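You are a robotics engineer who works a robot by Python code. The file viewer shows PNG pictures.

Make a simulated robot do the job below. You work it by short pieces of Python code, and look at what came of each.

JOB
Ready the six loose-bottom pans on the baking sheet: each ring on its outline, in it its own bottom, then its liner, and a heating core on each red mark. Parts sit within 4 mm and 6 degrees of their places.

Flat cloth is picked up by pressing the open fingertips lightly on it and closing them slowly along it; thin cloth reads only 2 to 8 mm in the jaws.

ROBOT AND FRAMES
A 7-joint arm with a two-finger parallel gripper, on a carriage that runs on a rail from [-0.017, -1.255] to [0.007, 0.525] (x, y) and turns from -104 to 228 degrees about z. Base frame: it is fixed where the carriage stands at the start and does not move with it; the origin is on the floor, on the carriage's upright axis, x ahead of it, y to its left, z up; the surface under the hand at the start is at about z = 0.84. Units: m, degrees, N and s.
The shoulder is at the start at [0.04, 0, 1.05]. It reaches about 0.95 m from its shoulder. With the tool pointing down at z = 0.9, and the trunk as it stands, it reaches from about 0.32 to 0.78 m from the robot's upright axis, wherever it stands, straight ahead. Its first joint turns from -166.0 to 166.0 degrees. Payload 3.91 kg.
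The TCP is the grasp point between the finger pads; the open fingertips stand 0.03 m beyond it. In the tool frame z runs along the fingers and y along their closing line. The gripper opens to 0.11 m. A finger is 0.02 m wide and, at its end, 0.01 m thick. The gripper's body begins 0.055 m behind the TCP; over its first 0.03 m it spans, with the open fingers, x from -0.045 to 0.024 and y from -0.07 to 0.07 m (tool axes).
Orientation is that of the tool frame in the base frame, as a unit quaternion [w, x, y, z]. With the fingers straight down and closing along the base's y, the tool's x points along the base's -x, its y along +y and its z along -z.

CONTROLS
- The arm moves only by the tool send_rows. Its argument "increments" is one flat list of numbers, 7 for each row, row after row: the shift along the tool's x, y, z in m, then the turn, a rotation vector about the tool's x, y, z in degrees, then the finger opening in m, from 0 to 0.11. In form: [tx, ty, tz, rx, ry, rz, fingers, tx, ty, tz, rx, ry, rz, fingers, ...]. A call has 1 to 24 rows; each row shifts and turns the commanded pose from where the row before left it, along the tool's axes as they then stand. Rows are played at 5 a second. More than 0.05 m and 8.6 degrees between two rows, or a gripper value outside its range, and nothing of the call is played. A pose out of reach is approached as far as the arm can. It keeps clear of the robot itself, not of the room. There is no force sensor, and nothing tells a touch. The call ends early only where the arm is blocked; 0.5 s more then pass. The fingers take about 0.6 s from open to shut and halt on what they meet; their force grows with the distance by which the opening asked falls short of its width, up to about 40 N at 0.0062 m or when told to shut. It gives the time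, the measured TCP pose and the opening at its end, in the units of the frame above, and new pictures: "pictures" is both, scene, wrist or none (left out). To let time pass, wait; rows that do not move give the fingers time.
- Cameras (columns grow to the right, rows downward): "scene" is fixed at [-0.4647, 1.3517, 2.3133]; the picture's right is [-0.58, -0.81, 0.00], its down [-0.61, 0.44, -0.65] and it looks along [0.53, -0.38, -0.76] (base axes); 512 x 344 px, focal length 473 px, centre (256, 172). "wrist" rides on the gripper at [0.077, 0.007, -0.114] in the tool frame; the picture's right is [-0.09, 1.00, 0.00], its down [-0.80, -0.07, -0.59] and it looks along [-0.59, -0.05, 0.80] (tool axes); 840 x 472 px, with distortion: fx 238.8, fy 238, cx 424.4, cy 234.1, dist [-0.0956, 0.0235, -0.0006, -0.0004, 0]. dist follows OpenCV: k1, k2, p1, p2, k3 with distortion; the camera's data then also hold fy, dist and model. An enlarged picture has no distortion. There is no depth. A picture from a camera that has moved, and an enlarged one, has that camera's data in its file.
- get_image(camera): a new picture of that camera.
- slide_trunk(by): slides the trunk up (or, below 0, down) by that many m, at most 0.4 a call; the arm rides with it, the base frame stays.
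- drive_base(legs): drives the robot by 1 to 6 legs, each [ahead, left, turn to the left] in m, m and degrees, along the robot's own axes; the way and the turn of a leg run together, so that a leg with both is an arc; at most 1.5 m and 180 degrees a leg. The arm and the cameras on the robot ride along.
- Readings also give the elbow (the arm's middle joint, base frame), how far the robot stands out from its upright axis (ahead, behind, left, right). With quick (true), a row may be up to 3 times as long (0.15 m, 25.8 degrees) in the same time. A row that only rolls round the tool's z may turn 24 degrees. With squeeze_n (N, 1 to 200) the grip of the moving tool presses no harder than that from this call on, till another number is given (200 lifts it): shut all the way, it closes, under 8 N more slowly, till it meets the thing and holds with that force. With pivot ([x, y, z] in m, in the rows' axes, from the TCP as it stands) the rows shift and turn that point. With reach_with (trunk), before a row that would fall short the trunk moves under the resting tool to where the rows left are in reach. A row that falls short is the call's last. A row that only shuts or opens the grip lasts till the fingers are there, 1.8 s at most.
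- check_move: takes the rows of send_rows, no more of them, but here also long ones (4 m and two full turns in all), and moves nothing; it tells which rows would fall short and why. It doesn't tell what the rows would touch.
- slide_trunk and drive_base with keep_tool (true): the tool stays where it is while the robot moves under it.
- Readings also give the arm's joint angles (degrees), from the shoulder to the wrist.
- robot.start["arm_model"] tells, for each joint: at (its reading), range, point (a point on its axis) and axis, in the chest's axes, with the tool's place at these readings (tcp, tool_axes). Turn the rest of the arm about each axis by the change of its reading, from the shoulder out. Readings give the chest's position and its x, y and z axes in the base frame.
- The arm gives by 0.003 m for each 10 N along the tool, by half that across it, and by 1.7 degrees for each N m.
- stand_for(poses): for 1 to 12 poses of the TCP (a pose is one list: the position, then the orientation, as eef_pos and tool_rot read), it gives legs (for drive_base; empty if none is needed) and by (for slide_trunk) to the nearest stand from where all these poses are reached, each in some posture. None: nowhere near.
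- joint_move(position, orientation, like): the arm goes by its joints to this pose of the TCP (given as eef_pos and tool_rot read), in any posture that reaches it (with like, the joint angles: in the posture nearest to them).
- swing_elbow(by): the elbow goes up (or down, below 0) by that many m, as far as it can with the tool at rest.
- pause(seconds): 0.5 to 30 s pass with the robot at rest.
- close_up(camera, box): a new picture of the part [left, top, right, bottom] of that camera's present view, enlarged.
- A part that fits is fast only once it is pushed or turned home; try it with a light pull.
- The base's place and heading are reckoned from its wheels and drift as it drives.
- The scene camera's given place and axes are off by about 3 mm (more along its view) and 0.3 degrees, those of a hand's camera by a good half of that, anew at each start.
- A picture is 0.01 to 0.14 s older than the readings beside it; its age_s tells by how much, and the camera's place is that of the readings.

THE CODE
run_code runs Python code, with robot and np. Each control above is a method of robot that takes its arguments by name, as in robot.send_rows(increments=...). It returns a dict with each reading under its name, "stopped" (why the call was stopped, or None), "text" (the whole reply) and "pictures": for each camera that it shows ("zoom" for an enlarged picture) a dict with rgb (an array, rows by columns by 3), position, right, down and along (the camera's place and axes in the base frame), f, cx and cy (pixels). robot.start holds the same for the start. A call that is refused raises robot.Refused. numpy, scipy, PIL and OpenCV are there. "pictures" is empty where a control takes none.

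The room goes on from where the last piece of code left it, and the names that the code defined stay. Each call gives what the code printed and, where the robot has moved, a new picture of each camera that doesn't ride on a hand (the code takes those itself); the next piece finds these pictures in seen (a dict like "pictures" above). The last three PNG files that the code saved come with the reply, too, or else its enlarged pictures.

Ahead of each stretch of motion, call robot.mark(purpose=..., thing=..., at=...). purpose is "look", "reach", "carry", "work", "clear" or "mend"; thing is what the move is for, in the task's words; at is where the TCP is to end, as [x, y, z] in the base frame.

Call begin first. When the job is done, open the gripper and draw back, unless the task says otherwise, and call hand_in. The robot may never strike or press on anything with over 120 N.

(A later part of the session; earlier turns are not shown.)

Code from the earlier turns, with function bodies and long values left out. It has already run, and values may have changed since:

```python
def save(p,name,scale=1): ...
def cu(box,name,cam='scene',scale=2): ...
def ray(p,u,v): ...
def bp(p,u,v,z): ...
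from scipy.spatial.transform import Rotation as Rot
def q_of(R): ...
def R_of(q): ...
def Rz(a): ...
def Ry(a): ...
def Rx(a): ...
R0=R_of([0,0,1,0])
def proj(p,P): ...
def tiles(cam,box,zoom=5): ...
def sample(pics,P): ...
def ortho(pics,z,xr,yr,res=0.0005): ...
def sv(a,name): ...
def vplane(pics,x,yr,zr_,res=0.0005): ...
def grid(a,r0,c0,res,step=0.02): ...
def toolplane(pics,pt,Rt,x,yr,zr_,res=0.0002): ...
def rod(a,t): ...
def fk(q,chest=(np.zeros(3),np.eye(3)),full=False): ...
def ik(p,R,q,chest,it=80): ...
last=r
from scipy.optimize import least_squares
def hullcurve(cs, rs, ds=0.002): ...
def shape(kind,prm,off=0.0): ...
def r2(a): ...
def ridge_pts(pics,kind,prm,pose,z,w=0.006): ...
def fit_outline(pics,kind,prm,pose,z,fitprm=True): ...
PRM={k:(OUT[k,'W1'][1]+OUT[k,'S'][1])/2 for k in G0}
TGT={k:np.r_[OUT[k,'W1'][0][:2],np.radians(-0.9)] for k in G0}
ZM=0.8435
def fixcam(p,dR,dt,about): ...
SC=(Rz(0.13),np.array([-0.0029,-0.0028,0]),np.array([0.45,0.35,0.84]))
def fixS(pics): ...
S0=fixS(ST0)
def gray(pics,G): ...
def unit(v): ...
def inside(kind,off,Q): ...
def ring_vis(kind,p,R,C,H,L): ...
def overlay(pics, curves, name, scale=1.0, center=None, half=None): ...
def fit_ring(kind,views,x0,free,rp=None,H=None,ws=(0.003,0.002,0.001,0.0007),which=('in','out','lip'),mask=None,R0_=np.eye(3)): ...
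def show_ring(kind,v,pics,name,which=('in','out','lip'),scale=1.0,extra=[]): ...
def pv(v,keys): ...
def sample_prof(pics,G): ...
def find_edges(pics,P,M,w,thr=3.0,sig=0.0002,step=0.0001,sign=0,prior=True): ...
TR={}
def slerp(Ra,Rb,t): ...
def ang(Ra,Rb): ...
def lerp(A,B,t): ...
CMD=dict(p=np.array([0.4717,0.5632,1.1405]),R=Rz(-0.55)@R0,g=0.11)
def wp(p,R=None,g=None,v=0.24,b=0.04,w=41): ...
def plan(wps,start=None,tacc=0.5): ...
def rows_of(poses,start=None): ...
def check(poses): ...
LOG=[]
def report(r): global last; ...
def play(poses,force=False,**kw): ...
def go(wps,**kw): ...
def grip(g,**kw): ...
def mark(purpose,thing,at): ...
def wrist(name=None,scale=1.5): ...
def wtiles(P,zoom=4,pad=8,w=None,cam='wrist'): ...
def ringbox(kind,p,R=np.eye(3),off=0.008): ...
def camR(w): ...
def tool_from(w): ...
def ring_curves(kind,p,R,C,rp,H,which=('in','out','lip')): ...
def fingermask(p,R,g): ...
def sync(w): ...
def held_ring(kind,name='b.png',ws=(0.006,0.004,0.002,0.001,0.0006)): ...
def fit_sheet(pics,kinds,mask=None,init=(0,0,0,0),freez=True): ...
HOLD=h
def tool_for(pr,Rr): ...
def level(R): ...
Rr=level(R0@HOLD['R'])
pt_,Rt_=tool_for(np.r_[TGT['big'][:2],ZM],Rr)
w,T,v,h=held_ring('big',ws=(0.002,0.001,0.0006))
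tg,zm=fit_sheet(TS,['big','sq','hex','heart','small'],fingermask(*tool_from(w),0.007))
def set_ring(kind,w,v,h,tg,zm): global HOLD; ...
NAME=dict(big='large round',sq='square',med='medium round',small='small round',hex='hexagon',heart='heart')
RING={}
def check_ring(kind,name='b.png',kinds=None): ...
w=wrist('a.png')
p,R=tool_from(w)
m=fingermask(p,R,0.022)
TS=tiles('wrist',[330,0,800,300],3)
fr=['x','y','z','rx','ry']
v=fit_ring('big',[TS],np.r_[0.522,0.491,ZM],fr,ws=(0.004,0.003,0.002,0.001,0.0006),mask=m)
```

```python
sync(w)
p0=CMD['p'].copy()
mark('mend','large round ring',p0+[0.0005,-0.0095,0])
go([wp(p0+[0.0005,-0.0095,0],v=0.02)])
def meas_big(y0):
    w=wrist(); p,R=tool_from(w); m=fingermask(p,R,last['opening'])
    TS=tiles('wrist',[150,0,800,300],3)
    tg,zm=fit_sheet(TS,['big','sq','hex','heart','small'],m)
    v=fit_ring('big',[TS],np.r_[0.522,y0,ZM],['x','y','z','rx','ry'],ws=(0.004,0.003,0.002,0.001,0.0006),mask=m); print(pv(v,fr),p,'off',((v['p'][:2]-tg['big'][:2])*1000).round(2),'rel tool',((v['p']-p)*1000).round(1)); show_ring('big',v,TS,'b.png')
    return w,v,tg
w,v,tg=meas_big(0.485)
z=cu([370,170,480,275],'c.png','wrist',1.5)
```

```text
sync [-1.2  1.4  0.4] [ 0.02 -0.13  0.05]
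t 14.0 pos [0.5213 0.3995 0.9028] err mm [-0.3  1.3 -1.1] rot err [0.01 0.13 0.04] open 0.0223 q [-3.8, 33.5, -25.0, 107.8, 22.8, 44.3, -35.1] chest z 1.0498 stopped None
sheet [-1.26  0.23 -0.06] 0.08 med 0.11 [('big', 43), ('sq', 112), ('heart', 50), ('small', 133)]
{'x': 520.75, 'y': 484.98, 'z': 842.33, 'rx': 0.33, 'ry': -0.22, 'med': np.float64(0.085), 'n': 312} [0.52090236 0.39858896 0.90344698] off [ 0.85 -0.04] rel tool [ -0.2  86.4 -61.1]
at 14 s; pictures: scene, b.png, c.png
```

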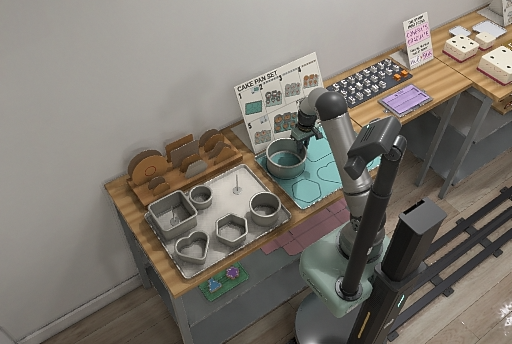

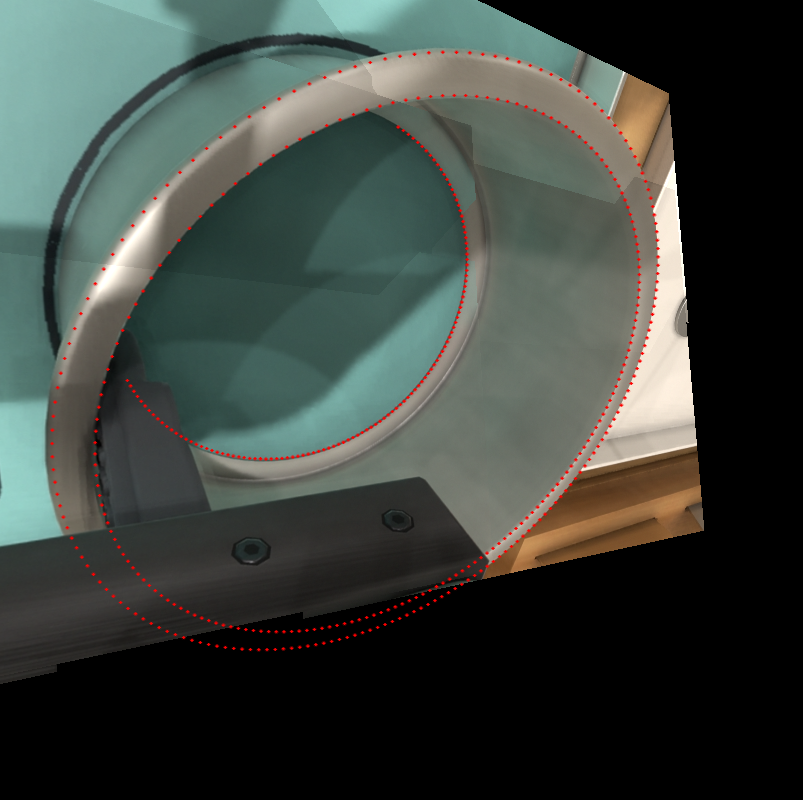

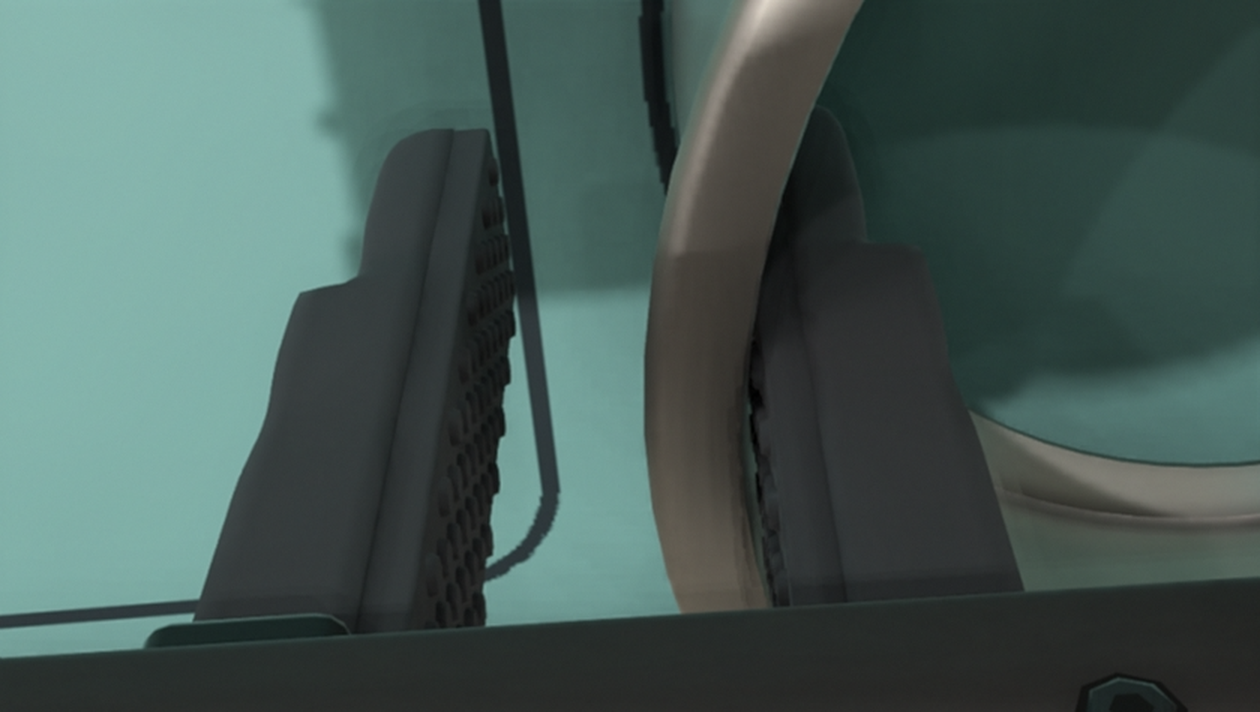

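```python
p0=CMD['p'].copy()
mark('clear','large round ring',p0+[0,0.006,0.08])
go([wp(p0+[0,0.005,0.004],v=0.04)])
w,v,tg=meas_big(0.486)
```

```text
t 14.7 pos [0.522  0.4033 0.9082] err mm [0.4 0.1 0.3] rot err [0.01 0.13 0.04] open 0.0222 q [-4.5, 32.9, -25.1, 108.0, 22.5, 44.5, -34.3] chest z 1.0498 stopped None
sheet [ 0.   -1.32 -0.87] 0.13 med 0.1 [('big', 45), ('sq', 107), ('heart', 51), ('small', 133)]
{'x': 521.89, 'y': 483.18, 'z': 841.52, 'rx': 0.34, 'ry': -0.36, 'med': np.float64(0.094), 'n': 318} [0.5219391  0.40198915 0.90647365] off [ 0.83 -0.35] rel tool [ -0.   81.2 -64.9]
at 15 s; pictures: scene, b.png
```

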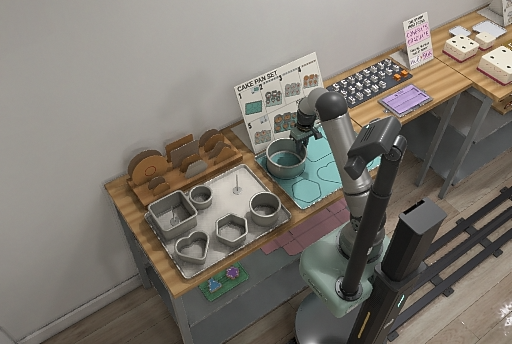

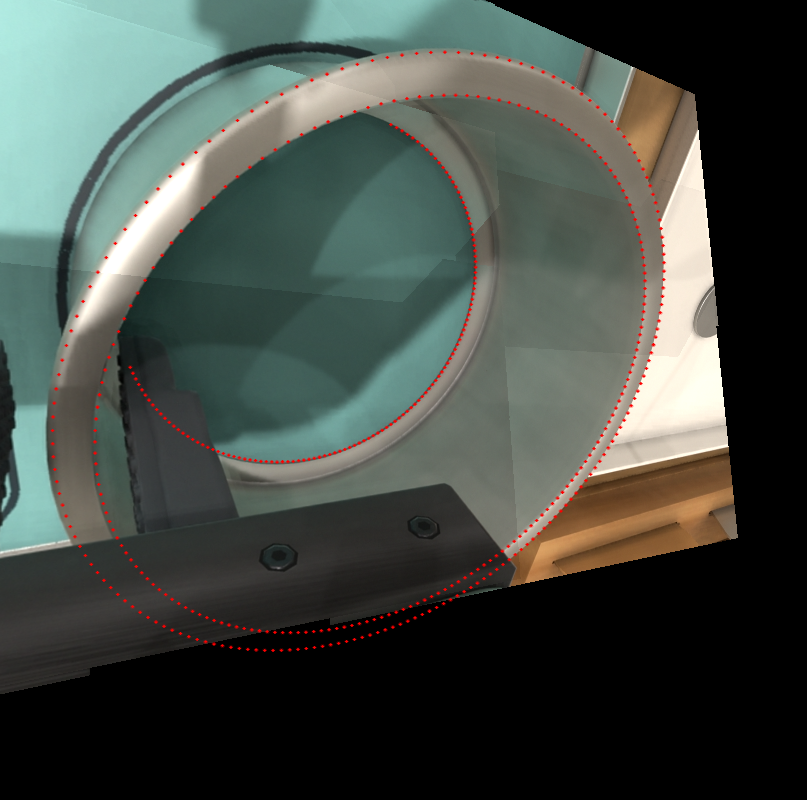

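```python
w=wrist(); p,R=tool_from(w); m=fingermask(p,R,last['opening']); TS=tiles('wrist',[150,0,800,300],3)
tg,zm=fit_sheet(TS,['big','sq','hex','heart','small'],m)
fr=['x','y','H','ob','rb','rv','ol','rx','ry']
v=fit_ring('big',[TS],np.r_[v['x'],v['y'],zm],fr,ws=(0.002,0.001,0.0006),mask=m); print(pv(v,fr))
fr=['x','y','H','ob','rb','rv','ol']
v=fit_ring('big',[TS],np.r_[v['x'],v['y'],zm],fr,ws=(0.002,0.001,0.0006),mask=m); print(pv(v,fr),(v['p'][:2]-tg['big'][:2])*1000)
RING['big']=TGT['big']+np.r_[v['p'][:2]-tg['big'][:2],0]
for k in ['sq','small','hex','heart','med']:
    v2=fit_ring(k,[S0],[TR[k]['x'],TR[k]['y'],0.8435,-0.012],['x','y']+(['rz'] if k in('sq','hex','heart') else []),ws=(0.003,0.002,0.001)); print(k,pv(v2,['x','y','rz'])); TR[k]=v2
pin=np.array([TR['sq']['x']-0.010,TR['sq']['y']-0.068,0.9044])
mark('reach','square ring',pin)
p0=CMD['p'].copy()
go([wp([p0[0],p0[1],1.0],R0,b=0.04,v=0.2),wp([pin[0],pin[1],1.0],g=0.022,b=0.03),wp(pin+[0,0,0.07])])
def look_ring(kind,x0,name='b.png'):
    w=wrist(); p,R=tool_from(w); T=wtiles(ringbox(kind,np.r_[x0[:2],0.8435]),3,w=w,pad=12); m=fingermask(p,R,last['opening'])
    fr=['x','y']+(['rz'] if kind in('sq','hex','heart') else [])
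    v=fit_ring(kind,[T],np.r_[x0[:2],0.8435,x0[2]],fr,ws=(0.004,0.003),mask=m)
    v=fit_ring(kind,[T],np.r_[v['p'],v['rz']],fr+['z'],ws=(0.002,0.001,0.0006),mask=m); print(kind,pv(v,fr+['z'])); show_ring(kind,v,T,name)
    return w,T,v
w,T,v=look_ring('sq',[TR['sq']['x'],TR['sq']['y'],TR['sq']['rz']]); save(w,'a.png',1.5)
```

```text
sheet [-0.   -1.32 -0.87] 0.13 med 0.1 [('big', 41), ('sq', 107), ('heart', 51), ('small', 133)]
{'x': 521.87, 'y': 482.32, 'H': 75.31, 'ob': -0.08, 'rb': 3.54, 'rv': 0.46, 'ol': -14.26, 'rx': -0.1, 'ry': -0.13, 'med': np.float64(0.031), 'n': 316}
{'x': 521.92, 'y': 482.3, 'H': 75.07, 'ob': 0.02, 'rb': 3.56, 'rv': 0.31, 'ol': -14.27, 'med': np.float64(0.046), 'n': 317} [ 0.87147563 -1.22883468]
sq {'x': 536.61, 'y': 999.35, 'rz': -0.61, 'med': np.float64(0.197), 'n': 375}
small {'x': 556.69, 'y': 869.28, 'rz': -0.69, 'med': np.float64(0.453), 'n': 394}
hex {'x': 363.36, 'y': 857.47, 'rz': -0.74, 'med': np.float64(0.222), 'n': 381}
heart {'x': 371.15, 'y': 1007.64, 'rz': -1.78, 'med': np.float64(0.358), 'n': 358}
med {'x': 361.87, 'y': 709.56, 'rz': -0.69, 'med': np.float64(0.281), 'n': 374}
t 18.3 pos [0.5257 0.9317 0.9732] err mm [-0.9  0.3 -1.2] rot err [ 0.23  0.23 -0.23] open 0.0222 q [-52.0, 44.0, -19.6, 73.5, 15.3, 65.0, 30.9] chest z 1.0499 stopped None
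sq {'x': 535.93, 'y': 1001.12, 'rz': -0.61, 'z': 843.16, 'med': np.float64(0.061), 'n': 335}
at 18 s; pictures: scene, b.png, a.png
```

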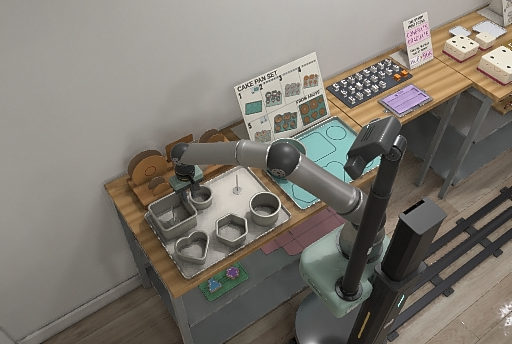

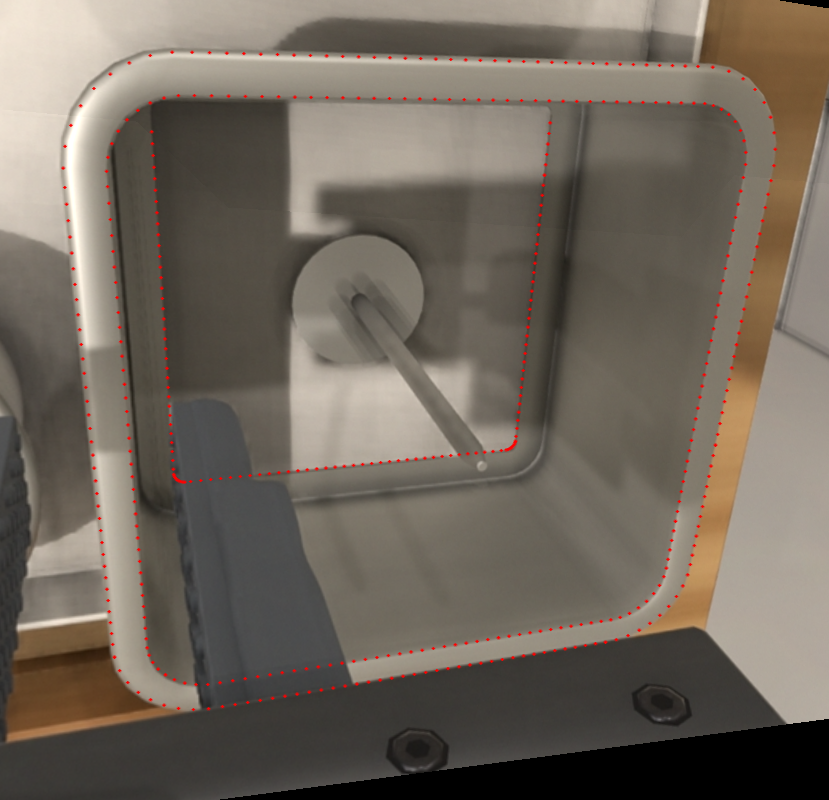

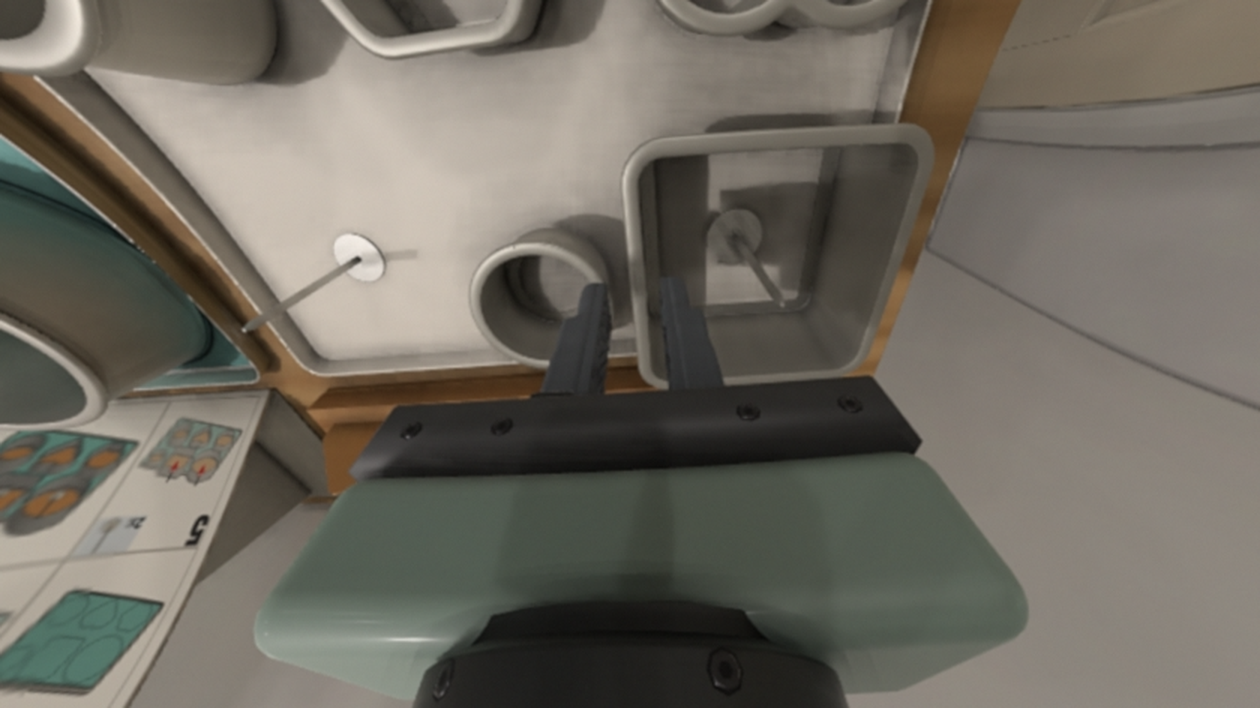

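```python
RP=dict(ob=-0.0001,rb=0.00355,rv=0.0005,ol=-0.0143,ow=-0.0044)
HT=dict(big=0.0753,sq=0.0753,med=0.0753,small=0.0503,hex=0.0503,heart=0.0503)
v=fit_ring('sq',[T],np.r_[v['p'],v['rz']],['x','y','z','rz'],ws=(0.001,0.0006),mask=fingermask(*tool_from(w),0.022)); print(pv(v,['x','y','z','rz']))
def pick_ring(kind,w,v,local,yaw,depth,lift,g=0.019,via=[]):
    global HOLD
    sync(w); Rr=Rz(np.degrees(v['rz'])) if kind in('sq','hex','heart') else np.eye(3)
    pin=v['p']+Rr@np.r_[local,HT[kind]+0.03-depth]; Rt=Rr@Rz(yaw)@R0; hh=CMD['p'][2]-pin[2]
    go([wp(pin+[0,0,hh*0.6],Rt,g=g,b=0.015,v=0.14),wp(pin,v=0.12)])
    grip(0.0)
    HOLD=dict(p=Rt.T@(v['p']-pin),R=Rt.T@Rr)
    Rr2=Rz(np.degrees(TGT[kind][2])) if kind in('sq','hex','heart') else np.eye(3)
    pt_,Rt_=tool_for(np.r_[TGT[kind][:2],ZM],Rr2)
    mark('carry',NAME[kind]+' ring',pt_)
    zc=pin[2]+lift
    go([wp([pin[0],pin[1],zc+0.012],v=0.2,b=0.02)]+[wp([a,b_,zc+0.012],b=0.08) for a,b_ in via]+[wp([pt_[0],pt_[1],zc],Rt_,b=0.03),wp(pt_+[0,0,0.03],v=0.18)])
def hover_ring(kind,kinds):
    w,T,v,h=held_ring(kind,ws=(0.008,0.006,0.004,0.002,0.001,0.0006)); save(w,'a.png',1.5)
    TS=wtiles(np.vstack([ringbox(k,np.r_[TGT[k][:2],ZM]) for k in kinds]),3,w=w)
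    tg,zm=fit_sheet(TS,kinds,fingermask(*tool_from(w),0.007)); print('to go',((np.r_[tg[kind][:2],zm]-v['p'])*1000).round(1))
    return w,v,h,tg,zm
pick_ring('sq',w,v,[-0.008,-0.0684],0,0.023,0.118)
hv=hover_ring('sq',['sq','small','heart','med','hex'])
```

```text
{'x': 535.73, 'y': 1001.39, 'z': 843.14, 'rz': -0.62, 'med': np.float64(0.064), 'n': 333}
sync [-0.9  1.3  0.4] [ 0.33  0.2  -0.28]
t 19.5 pos [0.5299 0.93   0.9252] err mm [ 2.9 -3.1 -0.2] rot err [-0.   -0.23  0.28] open 0.0192 q [-51.4, 47.4, -18.7, 75.5, 15.7, 59.4, 30.2] chest z 1.0499 stopped None
t 20.1 pos [0.5293 0.9292 0.925 ] err mm [ 2.3 -3.9 -0.4] rot err [ 0.11 -0.    0.16] open 0.0075 q [-51.3, 47.4, -18.6, 75.3, 15.8, 59.8, 30.2] chest z 1.0499 stopped None
t 25.0 pos [0.5226 0.2463 0.9606] err mm [ 2.9 -2.6  4.8] rot err [-0.46  0.    0.21] open 0.0074 q [8.7, 36.4, -30.2, 93.3, 20.7, 55.7, -45.5] chest z 1.0507 stopped None
held {'x': 529.04, 'y': 318.28, 'z': 864.35, 'rx': 3.68, 'ry': 0.63, 'rz': 0.52, 'med': np.float64(0.134), 'n': 229} moved [ -2.    3.6 -11.9]
sheet [-0.25  1.17 -1.49] 0.04 med 0.1 [('sq', 46), ('small', 148), ('heart', 44), ('med', 56)]
to go [ -0.5   0.1 -22.3]
at 25 s; pictures: scene, b.png, a.png
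```

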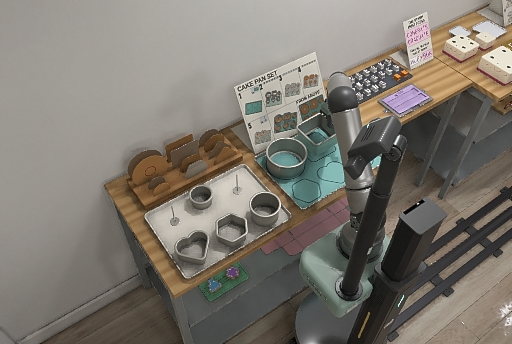

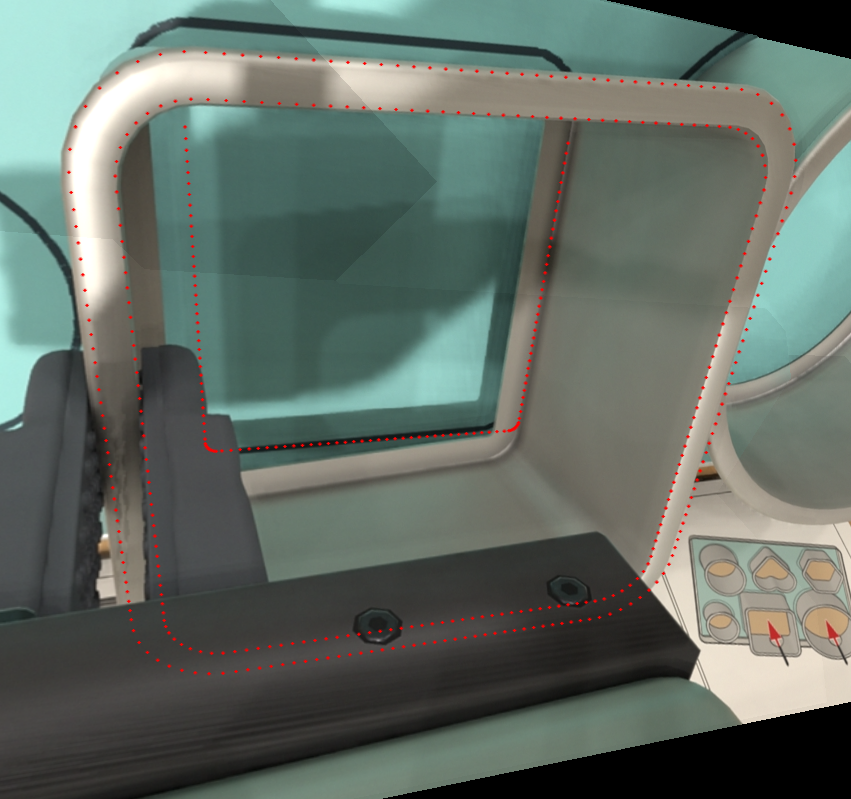

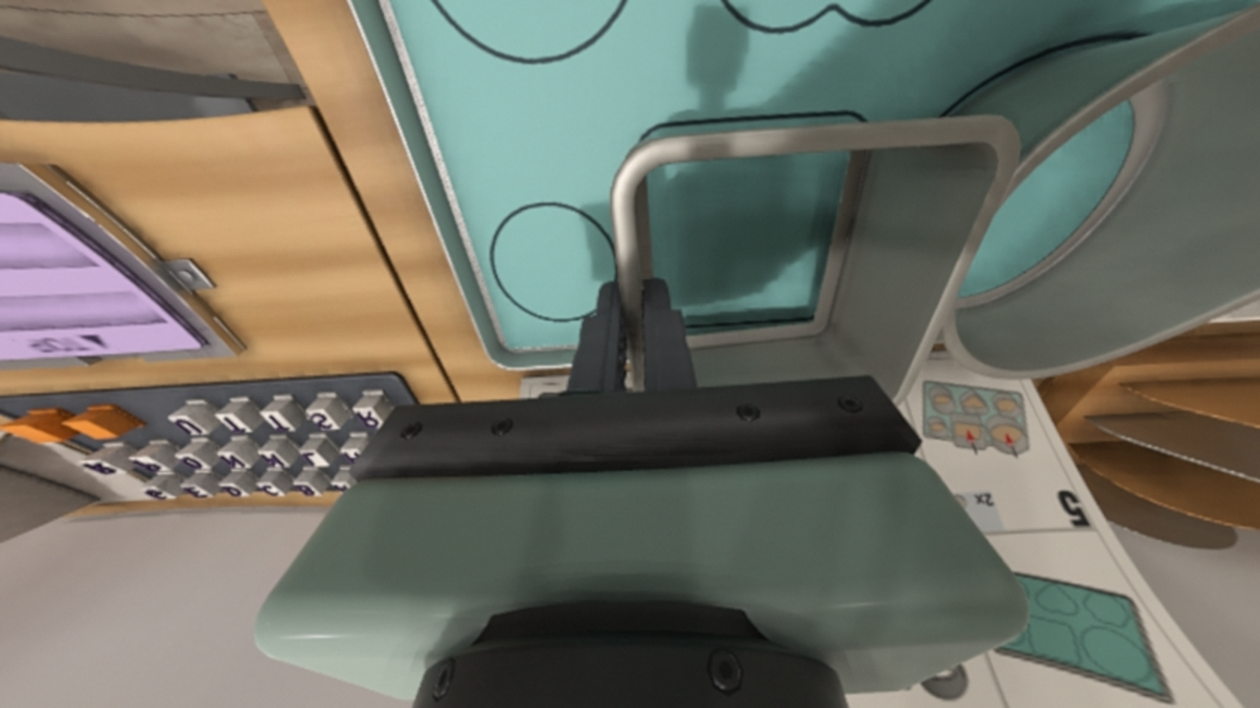

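```python
print([ (i,l[1]['time']) for i,l in enumerate(LOG)])
SY={1:([0.1,-0.2,2.5],[-0.09,0.15,-0.04]),5:([1.5,-1,-3.4],[-0.05,-0.17,0.14]),7:([-1.2,1.4,0.4],[0.02,-0.13,0.05]),10:([-0.9,1.3,0.4],[0.33,0.2,-0.28])}
pp,RR=np.array([0.4717,0.5632,1.1405]),Rz(-0.55)@R0; cp,cR=pp.copy(),RR.copy(); DR=[]
for i,(c,r) in enumerate(LOG):
    if i in SY: cp=cp+np.array(SY[i][0])/1000; cR=Rot.from_rotvec(SY[i][1],degrees=True).as_matrix()@cR
    pp=pp+RR@cR.T@(c['p']-cp); RR=RR@cR.T@c['R']; cp,cR=c['p'],c['R']; DR.append((pp,RR))
    ch=(np.array([0.0067,0.529,r['chest position'][2]]),Rz(-0.51)); pf,Rf=fk(r['joint angles'],ch)
    print(i,r['time'],((np.array(r['eef_pos'])-pp)*1000).round(1),np.degrees(Rot.from_matrix(R_of(r['tool_rot'])@RR.T).as_rotvec()).round(2),'fk',((pf-pp)*1000).round(1),r['chest position'],r['chest axes'][0])
w=wrist(); p,R=tool_from(w); print(((p-pp)*1000).round(1),np.degrees(Rot.from_matrix(R@RR.T).as_rotvec()).round(2))
```

```text
[(0, 5.0), (1, 6.5), (2, 7.3), (3, 8.8), (4, 11.3), (5, 12.4), (6, 12.9), (7, 14.0), (8, 14.7), (9, 18.3), (10, 19.5), (11, 20.1), (12, 25.0)]
0 5.0 [0.4 2.  2.2] [-0.11  0.23  0.  ] fk [0.  1.  2.6] [0.0071, 0.5294, 1.0508] [1.0, -0.0088, 0.0001]
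1 6.5 [-2.7 -0.8  1.2] [ 0.14  0.26 -0.04] fk [-1.6 -1.7  0.5] [0.007, 0.5292, 1.0481] [1.0, -0.0088, 0.0]
2 7.3 [-1.4 -0.5  2. ] [ 0.25 -0.19 -0.15] fk [-1.9 -0.2  1.4] [0.0069, 0.5291, 1.0481] [1.0, -0.0088, 0.0001]
3 8.8 [-0.9 -1.6 -0.7] [-0.32  0.15  0.07] fk [-2.1 -0.6 -1. ] [0.007, 0.5292, 1.0481] [1.0, -0.0088, 0.0]
4 11.3 [-0.  -1.2  0.2] [-0.16  0.15  0.19] fk [-0.3 -0.5 -0.9] [0.0069, 0.5285, 1.0498] [1.0, -0.0088, 0.0001]
5 12.4 [-0.5 -0.9  0.2] [-0.12 -0.03  0.19] fk [-0.6 -0.1  0.6] [0.0058, 0.5281, 1.0498] [1.0, -0.0088, -0.0001]
6 12.9 [0.4 1.  0.3] [-0.12 -0.03  0.19] fk [-1.6 -0.   0.5] [0.0057, 0.5281, 1.0498] [1.0, -0.0088, 0.0]
7 14.0 [-0.2  1.3 -1.2] [-0.11 -0.02  0.19] fk [-0.8  0.  -0. ] [0.0057, 0.5282, 1.0498] [1.0, -0.0088, 0.0]
8 14.7 [0.5 0.1 0.2] [-0.11 -0.02  0.19] fk [-0.5  0.1  0.1] [0.0056, 0.5281, 1.0498] [1.0, -0.0089, 0.0]
9 18.3 [-2.4  0.6 -2.4] [ 0.11  0.08 -0.08] fk [-3.1 -0.  -1.3] [0.0057, 0.5282, 1.0499] [1.0, -0.0088, -0.0001]
10 19.5 [ 0.5 -1.4 -1. ] [ 0.21 -0.18  0.15] fk [-0.3 -2.1 -1.1] [0.0057, 0.5281, 1.0499] [1.0, -0.0088, 0.0]
11 20.1 [-0.1 -2.2 -1.2] [0.32 0.05 0.03] fk [-0.7 -1.8 -0.2] [0.0056, 0.528, 1.0499] [1.0, -0.0089, 0.0001]
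12 25.0 [-1.  -1.   1.5] [-0.25  0.05  0.08] fk [-2.3 -0.8  1.3] [0.0072, 0.5282, 1.0507] [1.0, -0.0088, 0.0]
[-1.4 -0.3 -0. ] [-0.25  0.1   0.05]
at 25 s; pictures: none, as the robot has not moved
```

```python
CMD.update(p=DR[-1][0],R=DR[-1][1])
def frame_off(w):
    p,R=tool_from(w); return CMD['p']-p, CMD['R']@R.T     # add to measured poses to get commands
def ring_score(kind,T,pr,Rr,mask,w=0.001):
    C=np.array(T[0]['position']); cv=ring_curves(kind,pr,Rr,C,RP,HT[kind]); s=0
    for nm,(P,M) in cv.items():
        P=P[::2];M=M[::2]; t,ok,g=find_edges(T,P,M,w,thr=6,prior=False); ok&=np.abs(t)<w
        if nm=='lip': ok&=ring_vis(kind,pr,Rr,C,HT[kind],P)
        ok&=mask[nm]; s+=np.minimum(g,40)[ok].sum()
    return s
def held_ring(kind,name='b.png',depth=0.023):
    w=wrist(); p,R=tool_from(w); pr=p+R@HOLD['p']; Rr=R@HOLD['R']; m=fingermask(p,R,last['opening'])
    T=wtiles(ringbox(kind,pr,Rr),3,w=w,pad=25); piv=p+R@np.array([0,0,0.03-depth]); C=np.array(w['position'])
    mk={nm:m(P[::2],C) for nm,(P,M) in ring_curves(kind,pr,Rr,C,RP,HT[kind]).items()}
    fr=['x','y','z','rx','ry']+(['rz'] if kind in('sq','hex','heart') else []); best=[]
    for a in np.arange(-12,12.1,1.5):
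        for b_ in (-3,0,3):
            D=Rot.from_rotvec(R@np.radians([a,b_,0])).as_matrix(); best.append((ring_score(kind,T,piv+D@(pr-piv),D@Rr,mk,0.0015),a,b_,D))
    best.sort(key=lambda x:-x[0]); vs=[]
    for s,a,b_,D in best[:4]:
        v=fit_ring(kind,[T],piv+D@(pr-piv),fr,ws=(0.003,0.002,0.001,0.0006),mask=m,R0_=D@Rr); v['score']=ring_score(kind,T,v['p'],v['R'],mk,0.0004); vs.append(v)
    v=max(vs,key=lambda v:v['score']); print([round(x['score']) for x in vs],'held',pv(v,['x','y','z']),'tilt',np.degrees(Rot.from_matrix(v['R']).as_rotvec()).round(2),'moved',((v['p']-pr)*1000).round(1)); show_ring(kind,v,T,name)
    return w,T,v,dict(p=R.T@(v['p']-p),R=R.T@v['R'])
def hover_ring(kind,kinds,depth=0.023):
    w,T,v,h=held_ring(kind,depth=depth)
    TS=wtiles(np.vstack([ringbox(k,np.r_[TGT[k][:2],ZM]) for k in kinds]),3,w=w)
    tg,zm=fit_sheet(TS,kinds,fingermask(*tool_from(w),0.007)); print('to go',((np.r_[tg[kind][:2],zm]-v['p'])*1000).round(1))
    return w,v,h,tg,zm
hv=hover_ring('sq',['sq','small','heart','med','hex'])
```

```text
[4146, 3164, 2791, 2867] held {'x': 527.94, 'y': 307.95, 'z': 873.56, 'med': np.float64(0.111), 'n': 258} tilt [-4.79  0.49 -0.46] moved [-3.1 -6.7 -2.7]
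sheet [-0.25  1.17 -1.49] 0.04 med 0.1 [('sq', 48), ('small', 148), ('heart', 44), ('med', 56)]
to go [  0.6  10.4 -31.5]
at 25 s; pictures: b.png
```

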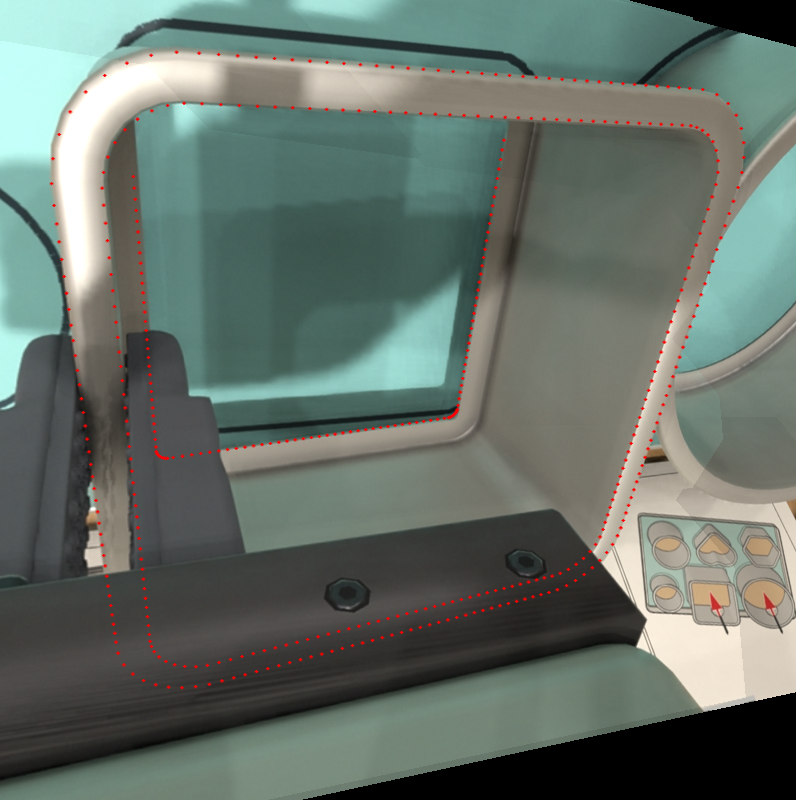

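```python
def lower_ring(kind,w,v,h,tg,zm,press=0.0003):
    global HOLD
    dp,dR=frame_off(w); HOLD=h; Rr=level(v['R'])
    if kind in('sq','hex','heart'): Rr=Rz(np.degrees(tg[kind][2]))
    pt_,Rt_=tool_for(np.r_[tg[kind][:2],zm-press],Rr); pt_=pt_+dp; hh=CMD['p'][2]-pt_[2]
    go([wp(pt_+[0,0,hh*0.5],Rt_,v=0.08,b=0.008),wp(pt_,v=0.05)])
def check_ring(kind,kinds,name='b.png',tilt=False,d0=(0,0)):
    w=wrist(); p,R=tool_from(w); m=fingermask(p,R,last['opening'])
    TS=wtiles(np.vstack([ringbox(k,np.r_[TGT[k][:2],ZM]) for k in set(kinds)|{kind}]),3,w=w)
    tg,zm=fit_sheet(TS,kinds,m); C=np.array(w['position'])
    fr=['x','y']+(['rz'] if kind in('sq','hex','heart') else []); Rr=Rz(np.degrees(tg[kind][2])); p0=np.r_[tg[kind][:2]+d0,zm]
    mk={nm:m(P[::2],C) for nm,(P,M) in ring_curves(kind,p0,Rr,C,RP,HT[kind]).items()}
    c=max([(ring_score(kind,TS,p0+[a,b_,0],Rr,mk,0.0012),a,b_) for a in np.arange(-4,4.1,2)/1000 for b_ in np.arange(-8,8.1,2)/1000])
    v=fit_ring(kind,[TS],np.r_[p0+[c[1],c[2],0],tg[kind][2]],fr+(['z','rx','ry'] if tilt else []),ws=(0.002,0.001,0.0006),mask=m)
    d=v['p'][:2]-tg[kind][:2]; da=v['rz']-tg[kind][2]; print(kind,'off outline mm',(d*1000).round(2),'deg',np.degrees(da).round(2),'z',round((v['z']-zm)*1000,1),pv(v,['rx','ry']),'rel tool',((v['p']-p)*1000).round(1))
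    RING[kind]=TGT[kind]+np.r_[d,da]; show_ring(kind,v,TS,name); return w,TS,v
lower_ring('sq',*hv)
_=check_ring('sq',['sq','small','heart','med'],'a.png',tilt=True)
```

```text
t 26.3 pos [0.5218 0.251  0.9248] err mm [-1.2  0.2  3. ] rot err [-0.32  0.11 -0.14] open 0.0074 q [11.2, 39.8, -28.4, 93.5, 26.3, 55.4, -49.4] chest z 1.0502 stopped None
sheet [-0.93 -0.21  0.14] 0.08 med 0.1 [('sq', 50), ('small', 153), ('heart', 15), ('med', 46)]
sq off outline mm [1.1 1.3] deg -0.47 z 0.0 {'rx': -0.02, 'ry': -0.19, 'med': np.float64(0.041), 'n': 265} rel tool [  7.1  67.8 -81.5]
at 26 s; pictures: scene, a.png
```

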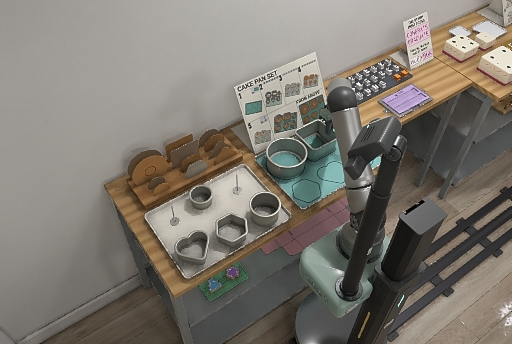

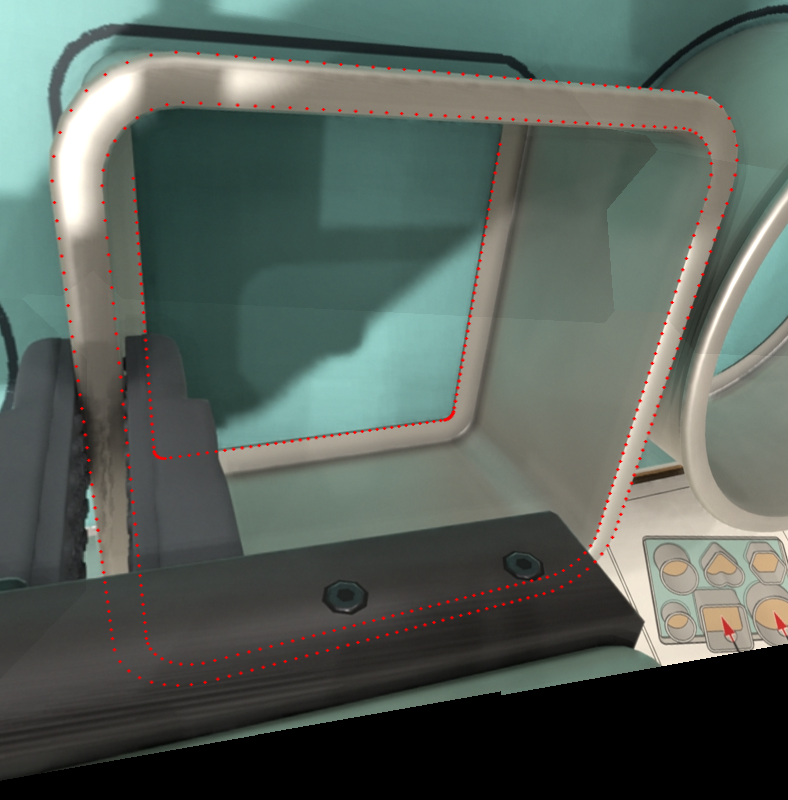

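```python
mark('clear','square ring',CMD['p']+[0,0,0.05])
grip(0.015)
_=check_ring('sq',['sq','small','heart','med'],'a.png',tilt=True)
```

```text
t 26.9 pos [0.5217 0.2511 0.9208] err mm [-1.3  0.3 -1. ] rot err [-0.09  0.12 -0.26] open 0.0152 q [11.3, 40.0, -28.3, 93.7, 26.4, 55.1, -49.5] chest z 1.0497 stopped None
sheet [-0.74  0.71  0.14] -0.01 med 0.09 [('sq', 51), ('small', 135), ('heart', 14), ('med', 45)]
sq off outline mm [1.12 1.22] deg -0.46 z 0.0 {'rx': -0.11, 'ry': -0.21, 'med': np.float64(0.054), 'n': 285} rel tool [  7.2  67.8 -78.5]
at 27 s; pictures: scene, a.png
```

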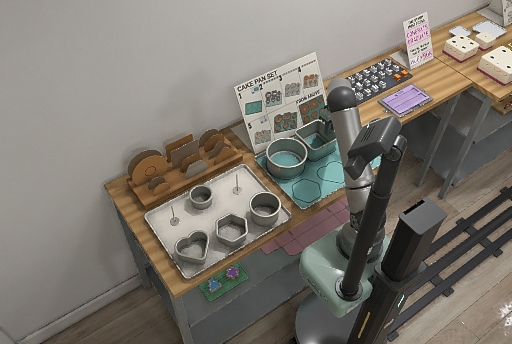

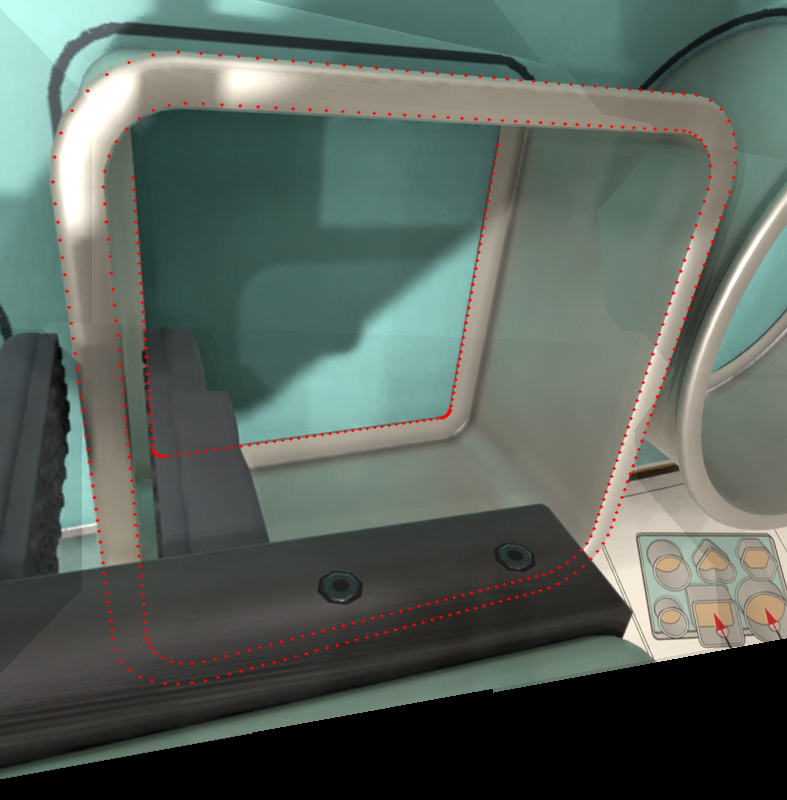

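```python
def pick_ring(kind,w,v,local,yaw,depth,lift,g=0.019,via=[]):
    global HOLD
    dp,dR=frame_off(w); print('frame',(dp*1000).round(1)); Rr=Rz(np.degrees(v['rz'])) if kind in('sq','hex','heart') else np.eye(3)
    pr=v['p']+dp; pin=pr+Rr@np.r_[local,HT[kind]+0.03-depth]; Rt=Rr@Rz(yaw)@R0; hh=CMD['p'][2]-pin[2]
    go([wp(pin+[0,0,hh*0.6],Rt,g=g,b=0.015,v=0.14),wp(pin,v=0.12)])
    grip(0.0)
    HOLD=dict(p=Rt.T@(pr-pin),R=Rt.T@Rr)
    Rr2=Rz(np.degrees(TGT[kind][2])) if kind in('sq','hex','heart') else np.eye(3)
    pt_,Rt_=tool_for(np.r_[TGT[kind][:2],ZM],Rr2)
    mark('carry',NAME[kind]+' ring',pt_)
    zc=pin[2]+lift
    go([wp([pin[0],pin[1],zc+0.012],v=0.2,b=0.02)]+[wp([a,b_,zc+0.012],b=0.08) for a,b_ in via]+[wp([pt_[0],pt_[1],zc],Rt_,b=0.03),wp(pt_+[0,0,0.03],v=0.18)])
def to_ring(kind,local,yaw,depth,zfly=1.0,hover=0.06):
    t=TR[kind]; Rr=Rz(-0.7) if kind in('sq','hex','heart') else np.eye(3)
    pin=np.array([t['x'],t['y']+0.001,0.8435])+Rr@np.r_[local,HT[kind]+0.03-depth]; mark('reach',NAME[kind]+' ring',pin)
    p0=CMD['p']; zt=CMD['R'][:,2]; up=p0-zt*(zfly-p0[2])/abs(zt[2])
    go([wp(up,b=0.03,v=0.2),wp([pin[0],pin[1],zfly],Rr@Rz(yaw)@R0,g=0.019,b=0.04),wp(pin+[0,0,hover])])
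    return look_ring(kind,[t['x'],t['y']+0.001,-0.012])
w,T,v=to_ring('small',[0,-0.0430],0,0.026)
assert v['med']<0.15 and abs(v['z']-0.8435)<0.004
pick_ring('small',w,v,[0,-0.0428],0,0.026,0.115)
hv=hover_ring('small',['small','med','heart'],0.026); save(hv[0],'a.png',1.5)
```

```text
t 30.8 pos [0.5552 0.8283 0.9546] err mm [-1.5  1.  -3.2] rot err [0.11 0.   0.  ] open 0.0192 q [-45.8, 40.5, -22.6, 84.2, 17.0, 58.6, 18.8] chest z 1.0498 stopped None
small {'x': 561.98, 'y': 874.97, 'z': 840.93, 'med': np.float64(0.182), 'n': 99}
Traceback (most recent call last):
  File "code30", line 21, in <module>
    assert v['med']<0.15 and abs(v['z']-0.8435)<0.004
           ^^^^^^^^^^^^^^^^^^^^^^^^^^^^^^^^^^^^^^^^^^
AssertionError
at 31 s; pictures: scene, b.png
```

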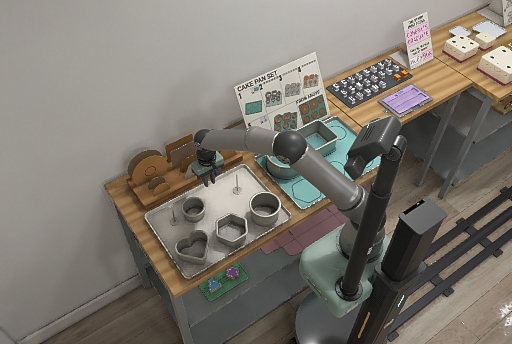

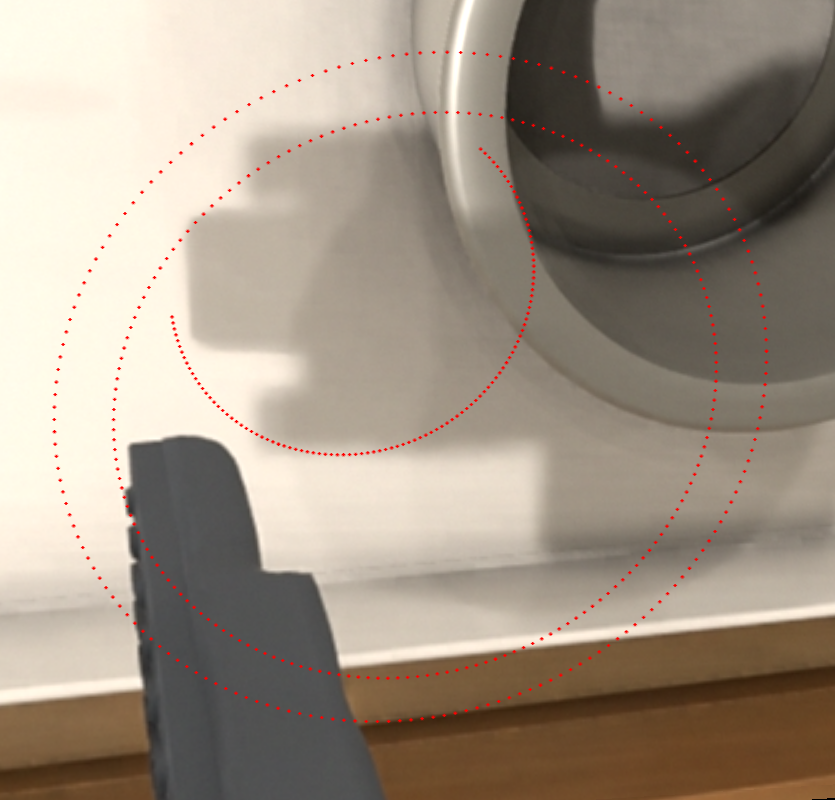

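```python
w=wrist('a.png')
zs=cu([120,120,300,290],'c.png')
print(bp(fixcam(robot.close_up(camera='scene',box=[0,0,512,344])['pictures']['zoom'],*SC),193,206,0.894))
```

```text
[0.52544598 0.92200593 0.894     ]
at 31 s; pictures: a.png, c.png
```

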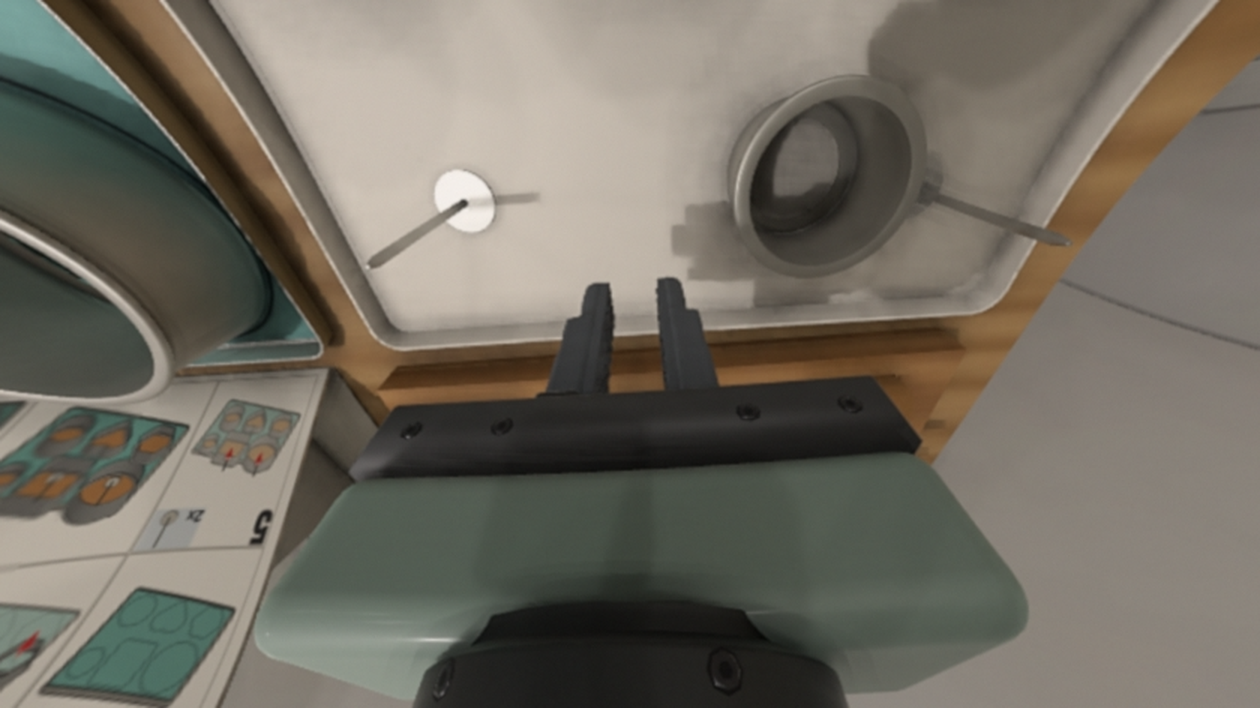

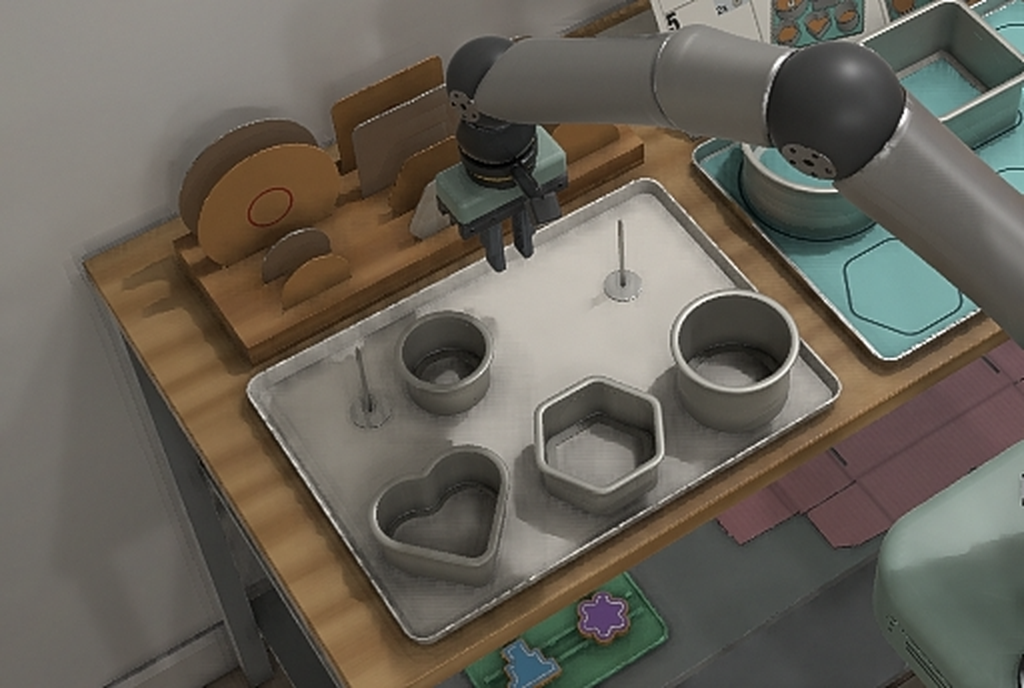

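```python
w,T,v=look_ring('small',[0.525,0.923,0],'c.png')
assert v['med']<0.15 and abs(v['z']-0.8435)<0.004 and v['n']>250
def pick_ring(kind,w,v,local,yaw,depth,lift,g=0.019,via=[]):
    global HOLD
    dp,dR=frame_off(w); print('frame',(dp*1000).round(1)); Rr=Rz(np.degrees(v['rz'])) if kind in('sq','hex','heart') else np.eye(3)
    pr=v['p']+dp*0.6; pin=pr+Rr@np.r_[local,HT[kind]+0.03-depth]; Rt=Rr@Rz(yaw)@R0; hh=CMD['p'][2]-pin[2]
    mark('reach',NAME[kind]+' ring',pin)
    go([wp(pin+[0,0,hh*0.8],Rt,g=g,b=0.015,v=0.14),wp(pin,v=0.12)])
    grip(0.0); assert 0.005<last['opening']<0.011
    HOLD=dict(p=Rt.T@(pr-pin),R=Rt.T@Rr)
    Rr2=Rz(np.degrees(TGT[kind][2])) if kind in('sq','hex','heart') else np.eye(3)
    pt_,Rt_=tool_for(np.r_[TGT[kind][:2],ZM],Rr2)
    mark('carry',NAME[kind]+' ring',pt_)
    zc=pin[2]+lift
    go([wp([pin[0],pin[1],zc+0.012],v=0.2,b=0.02)]+[wp([a,b_,zc+0.012],b=0.08) for a,b_ in via]+[wp([pt_[0],pt_[1],zc],Rt_,b=0.025),wp(pt_+[0,0,0.03],v=0.18)])
pick_ring('small',w,v,[0,-0.0428],0,0.026,0.115)
hv=hover_ring('small',['small','med','heart'],0.026); save(hv[0],'a.png',1.5)
```

```text
small {'x': 522.28, 'y': 923.92, 'z': 839.96, 'med': np.float64(0.095), 'n': 455}
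frame [1.5 0.6 2.4]
t 32.7 pos [0.5247 0.8798 0.8962] err mm [ 1.5 -1.7  0.5] rot err [ 0.11 -0.11  0.  ] open 0.0192 q [-50.2, 45.2, -20.2, 85.7, 18.0, 52.3, 24.0] chest z 1.0498 stopped None
t 33.6 pos [0.5249 0.8798 0.8964] err mm [ 1.7 -1.7  0.7] rot err [ 0.23 -0.23 -0.11] open 0.0087 q [-50.2, 45.1, -20.1, 85.7, 18.1, 52.1, 24.0] chest z 1.0498 stopped None
t 38.8 pos [0.5362 0.1434 0.926 ] err mm [-2.4  0.3 -1.8] rot err [-0.11 -0.11  0.11] open 0.0087 q [20.3, 48.7, -29.3, 76.8, 25.0, 60.8, -53.9] chest z 1.0503 stopped None
[4073, 2529, 2610, 2387] held {'x': 537.41, 'y': 183.35, 'z': 871.44, 'med': np.float64(0.138), 'n': 270} tilt [-1.7   1.27  0.11] moved [-0.1 -3.2 -0.4]
sheet [0.5  0.65 1.72] 0.01 med 0.06 [('small', 75)]
to go [  1.7   3.2 -26.2]
at 39 s; pictures: scene, c.png, b.png, a.png
```

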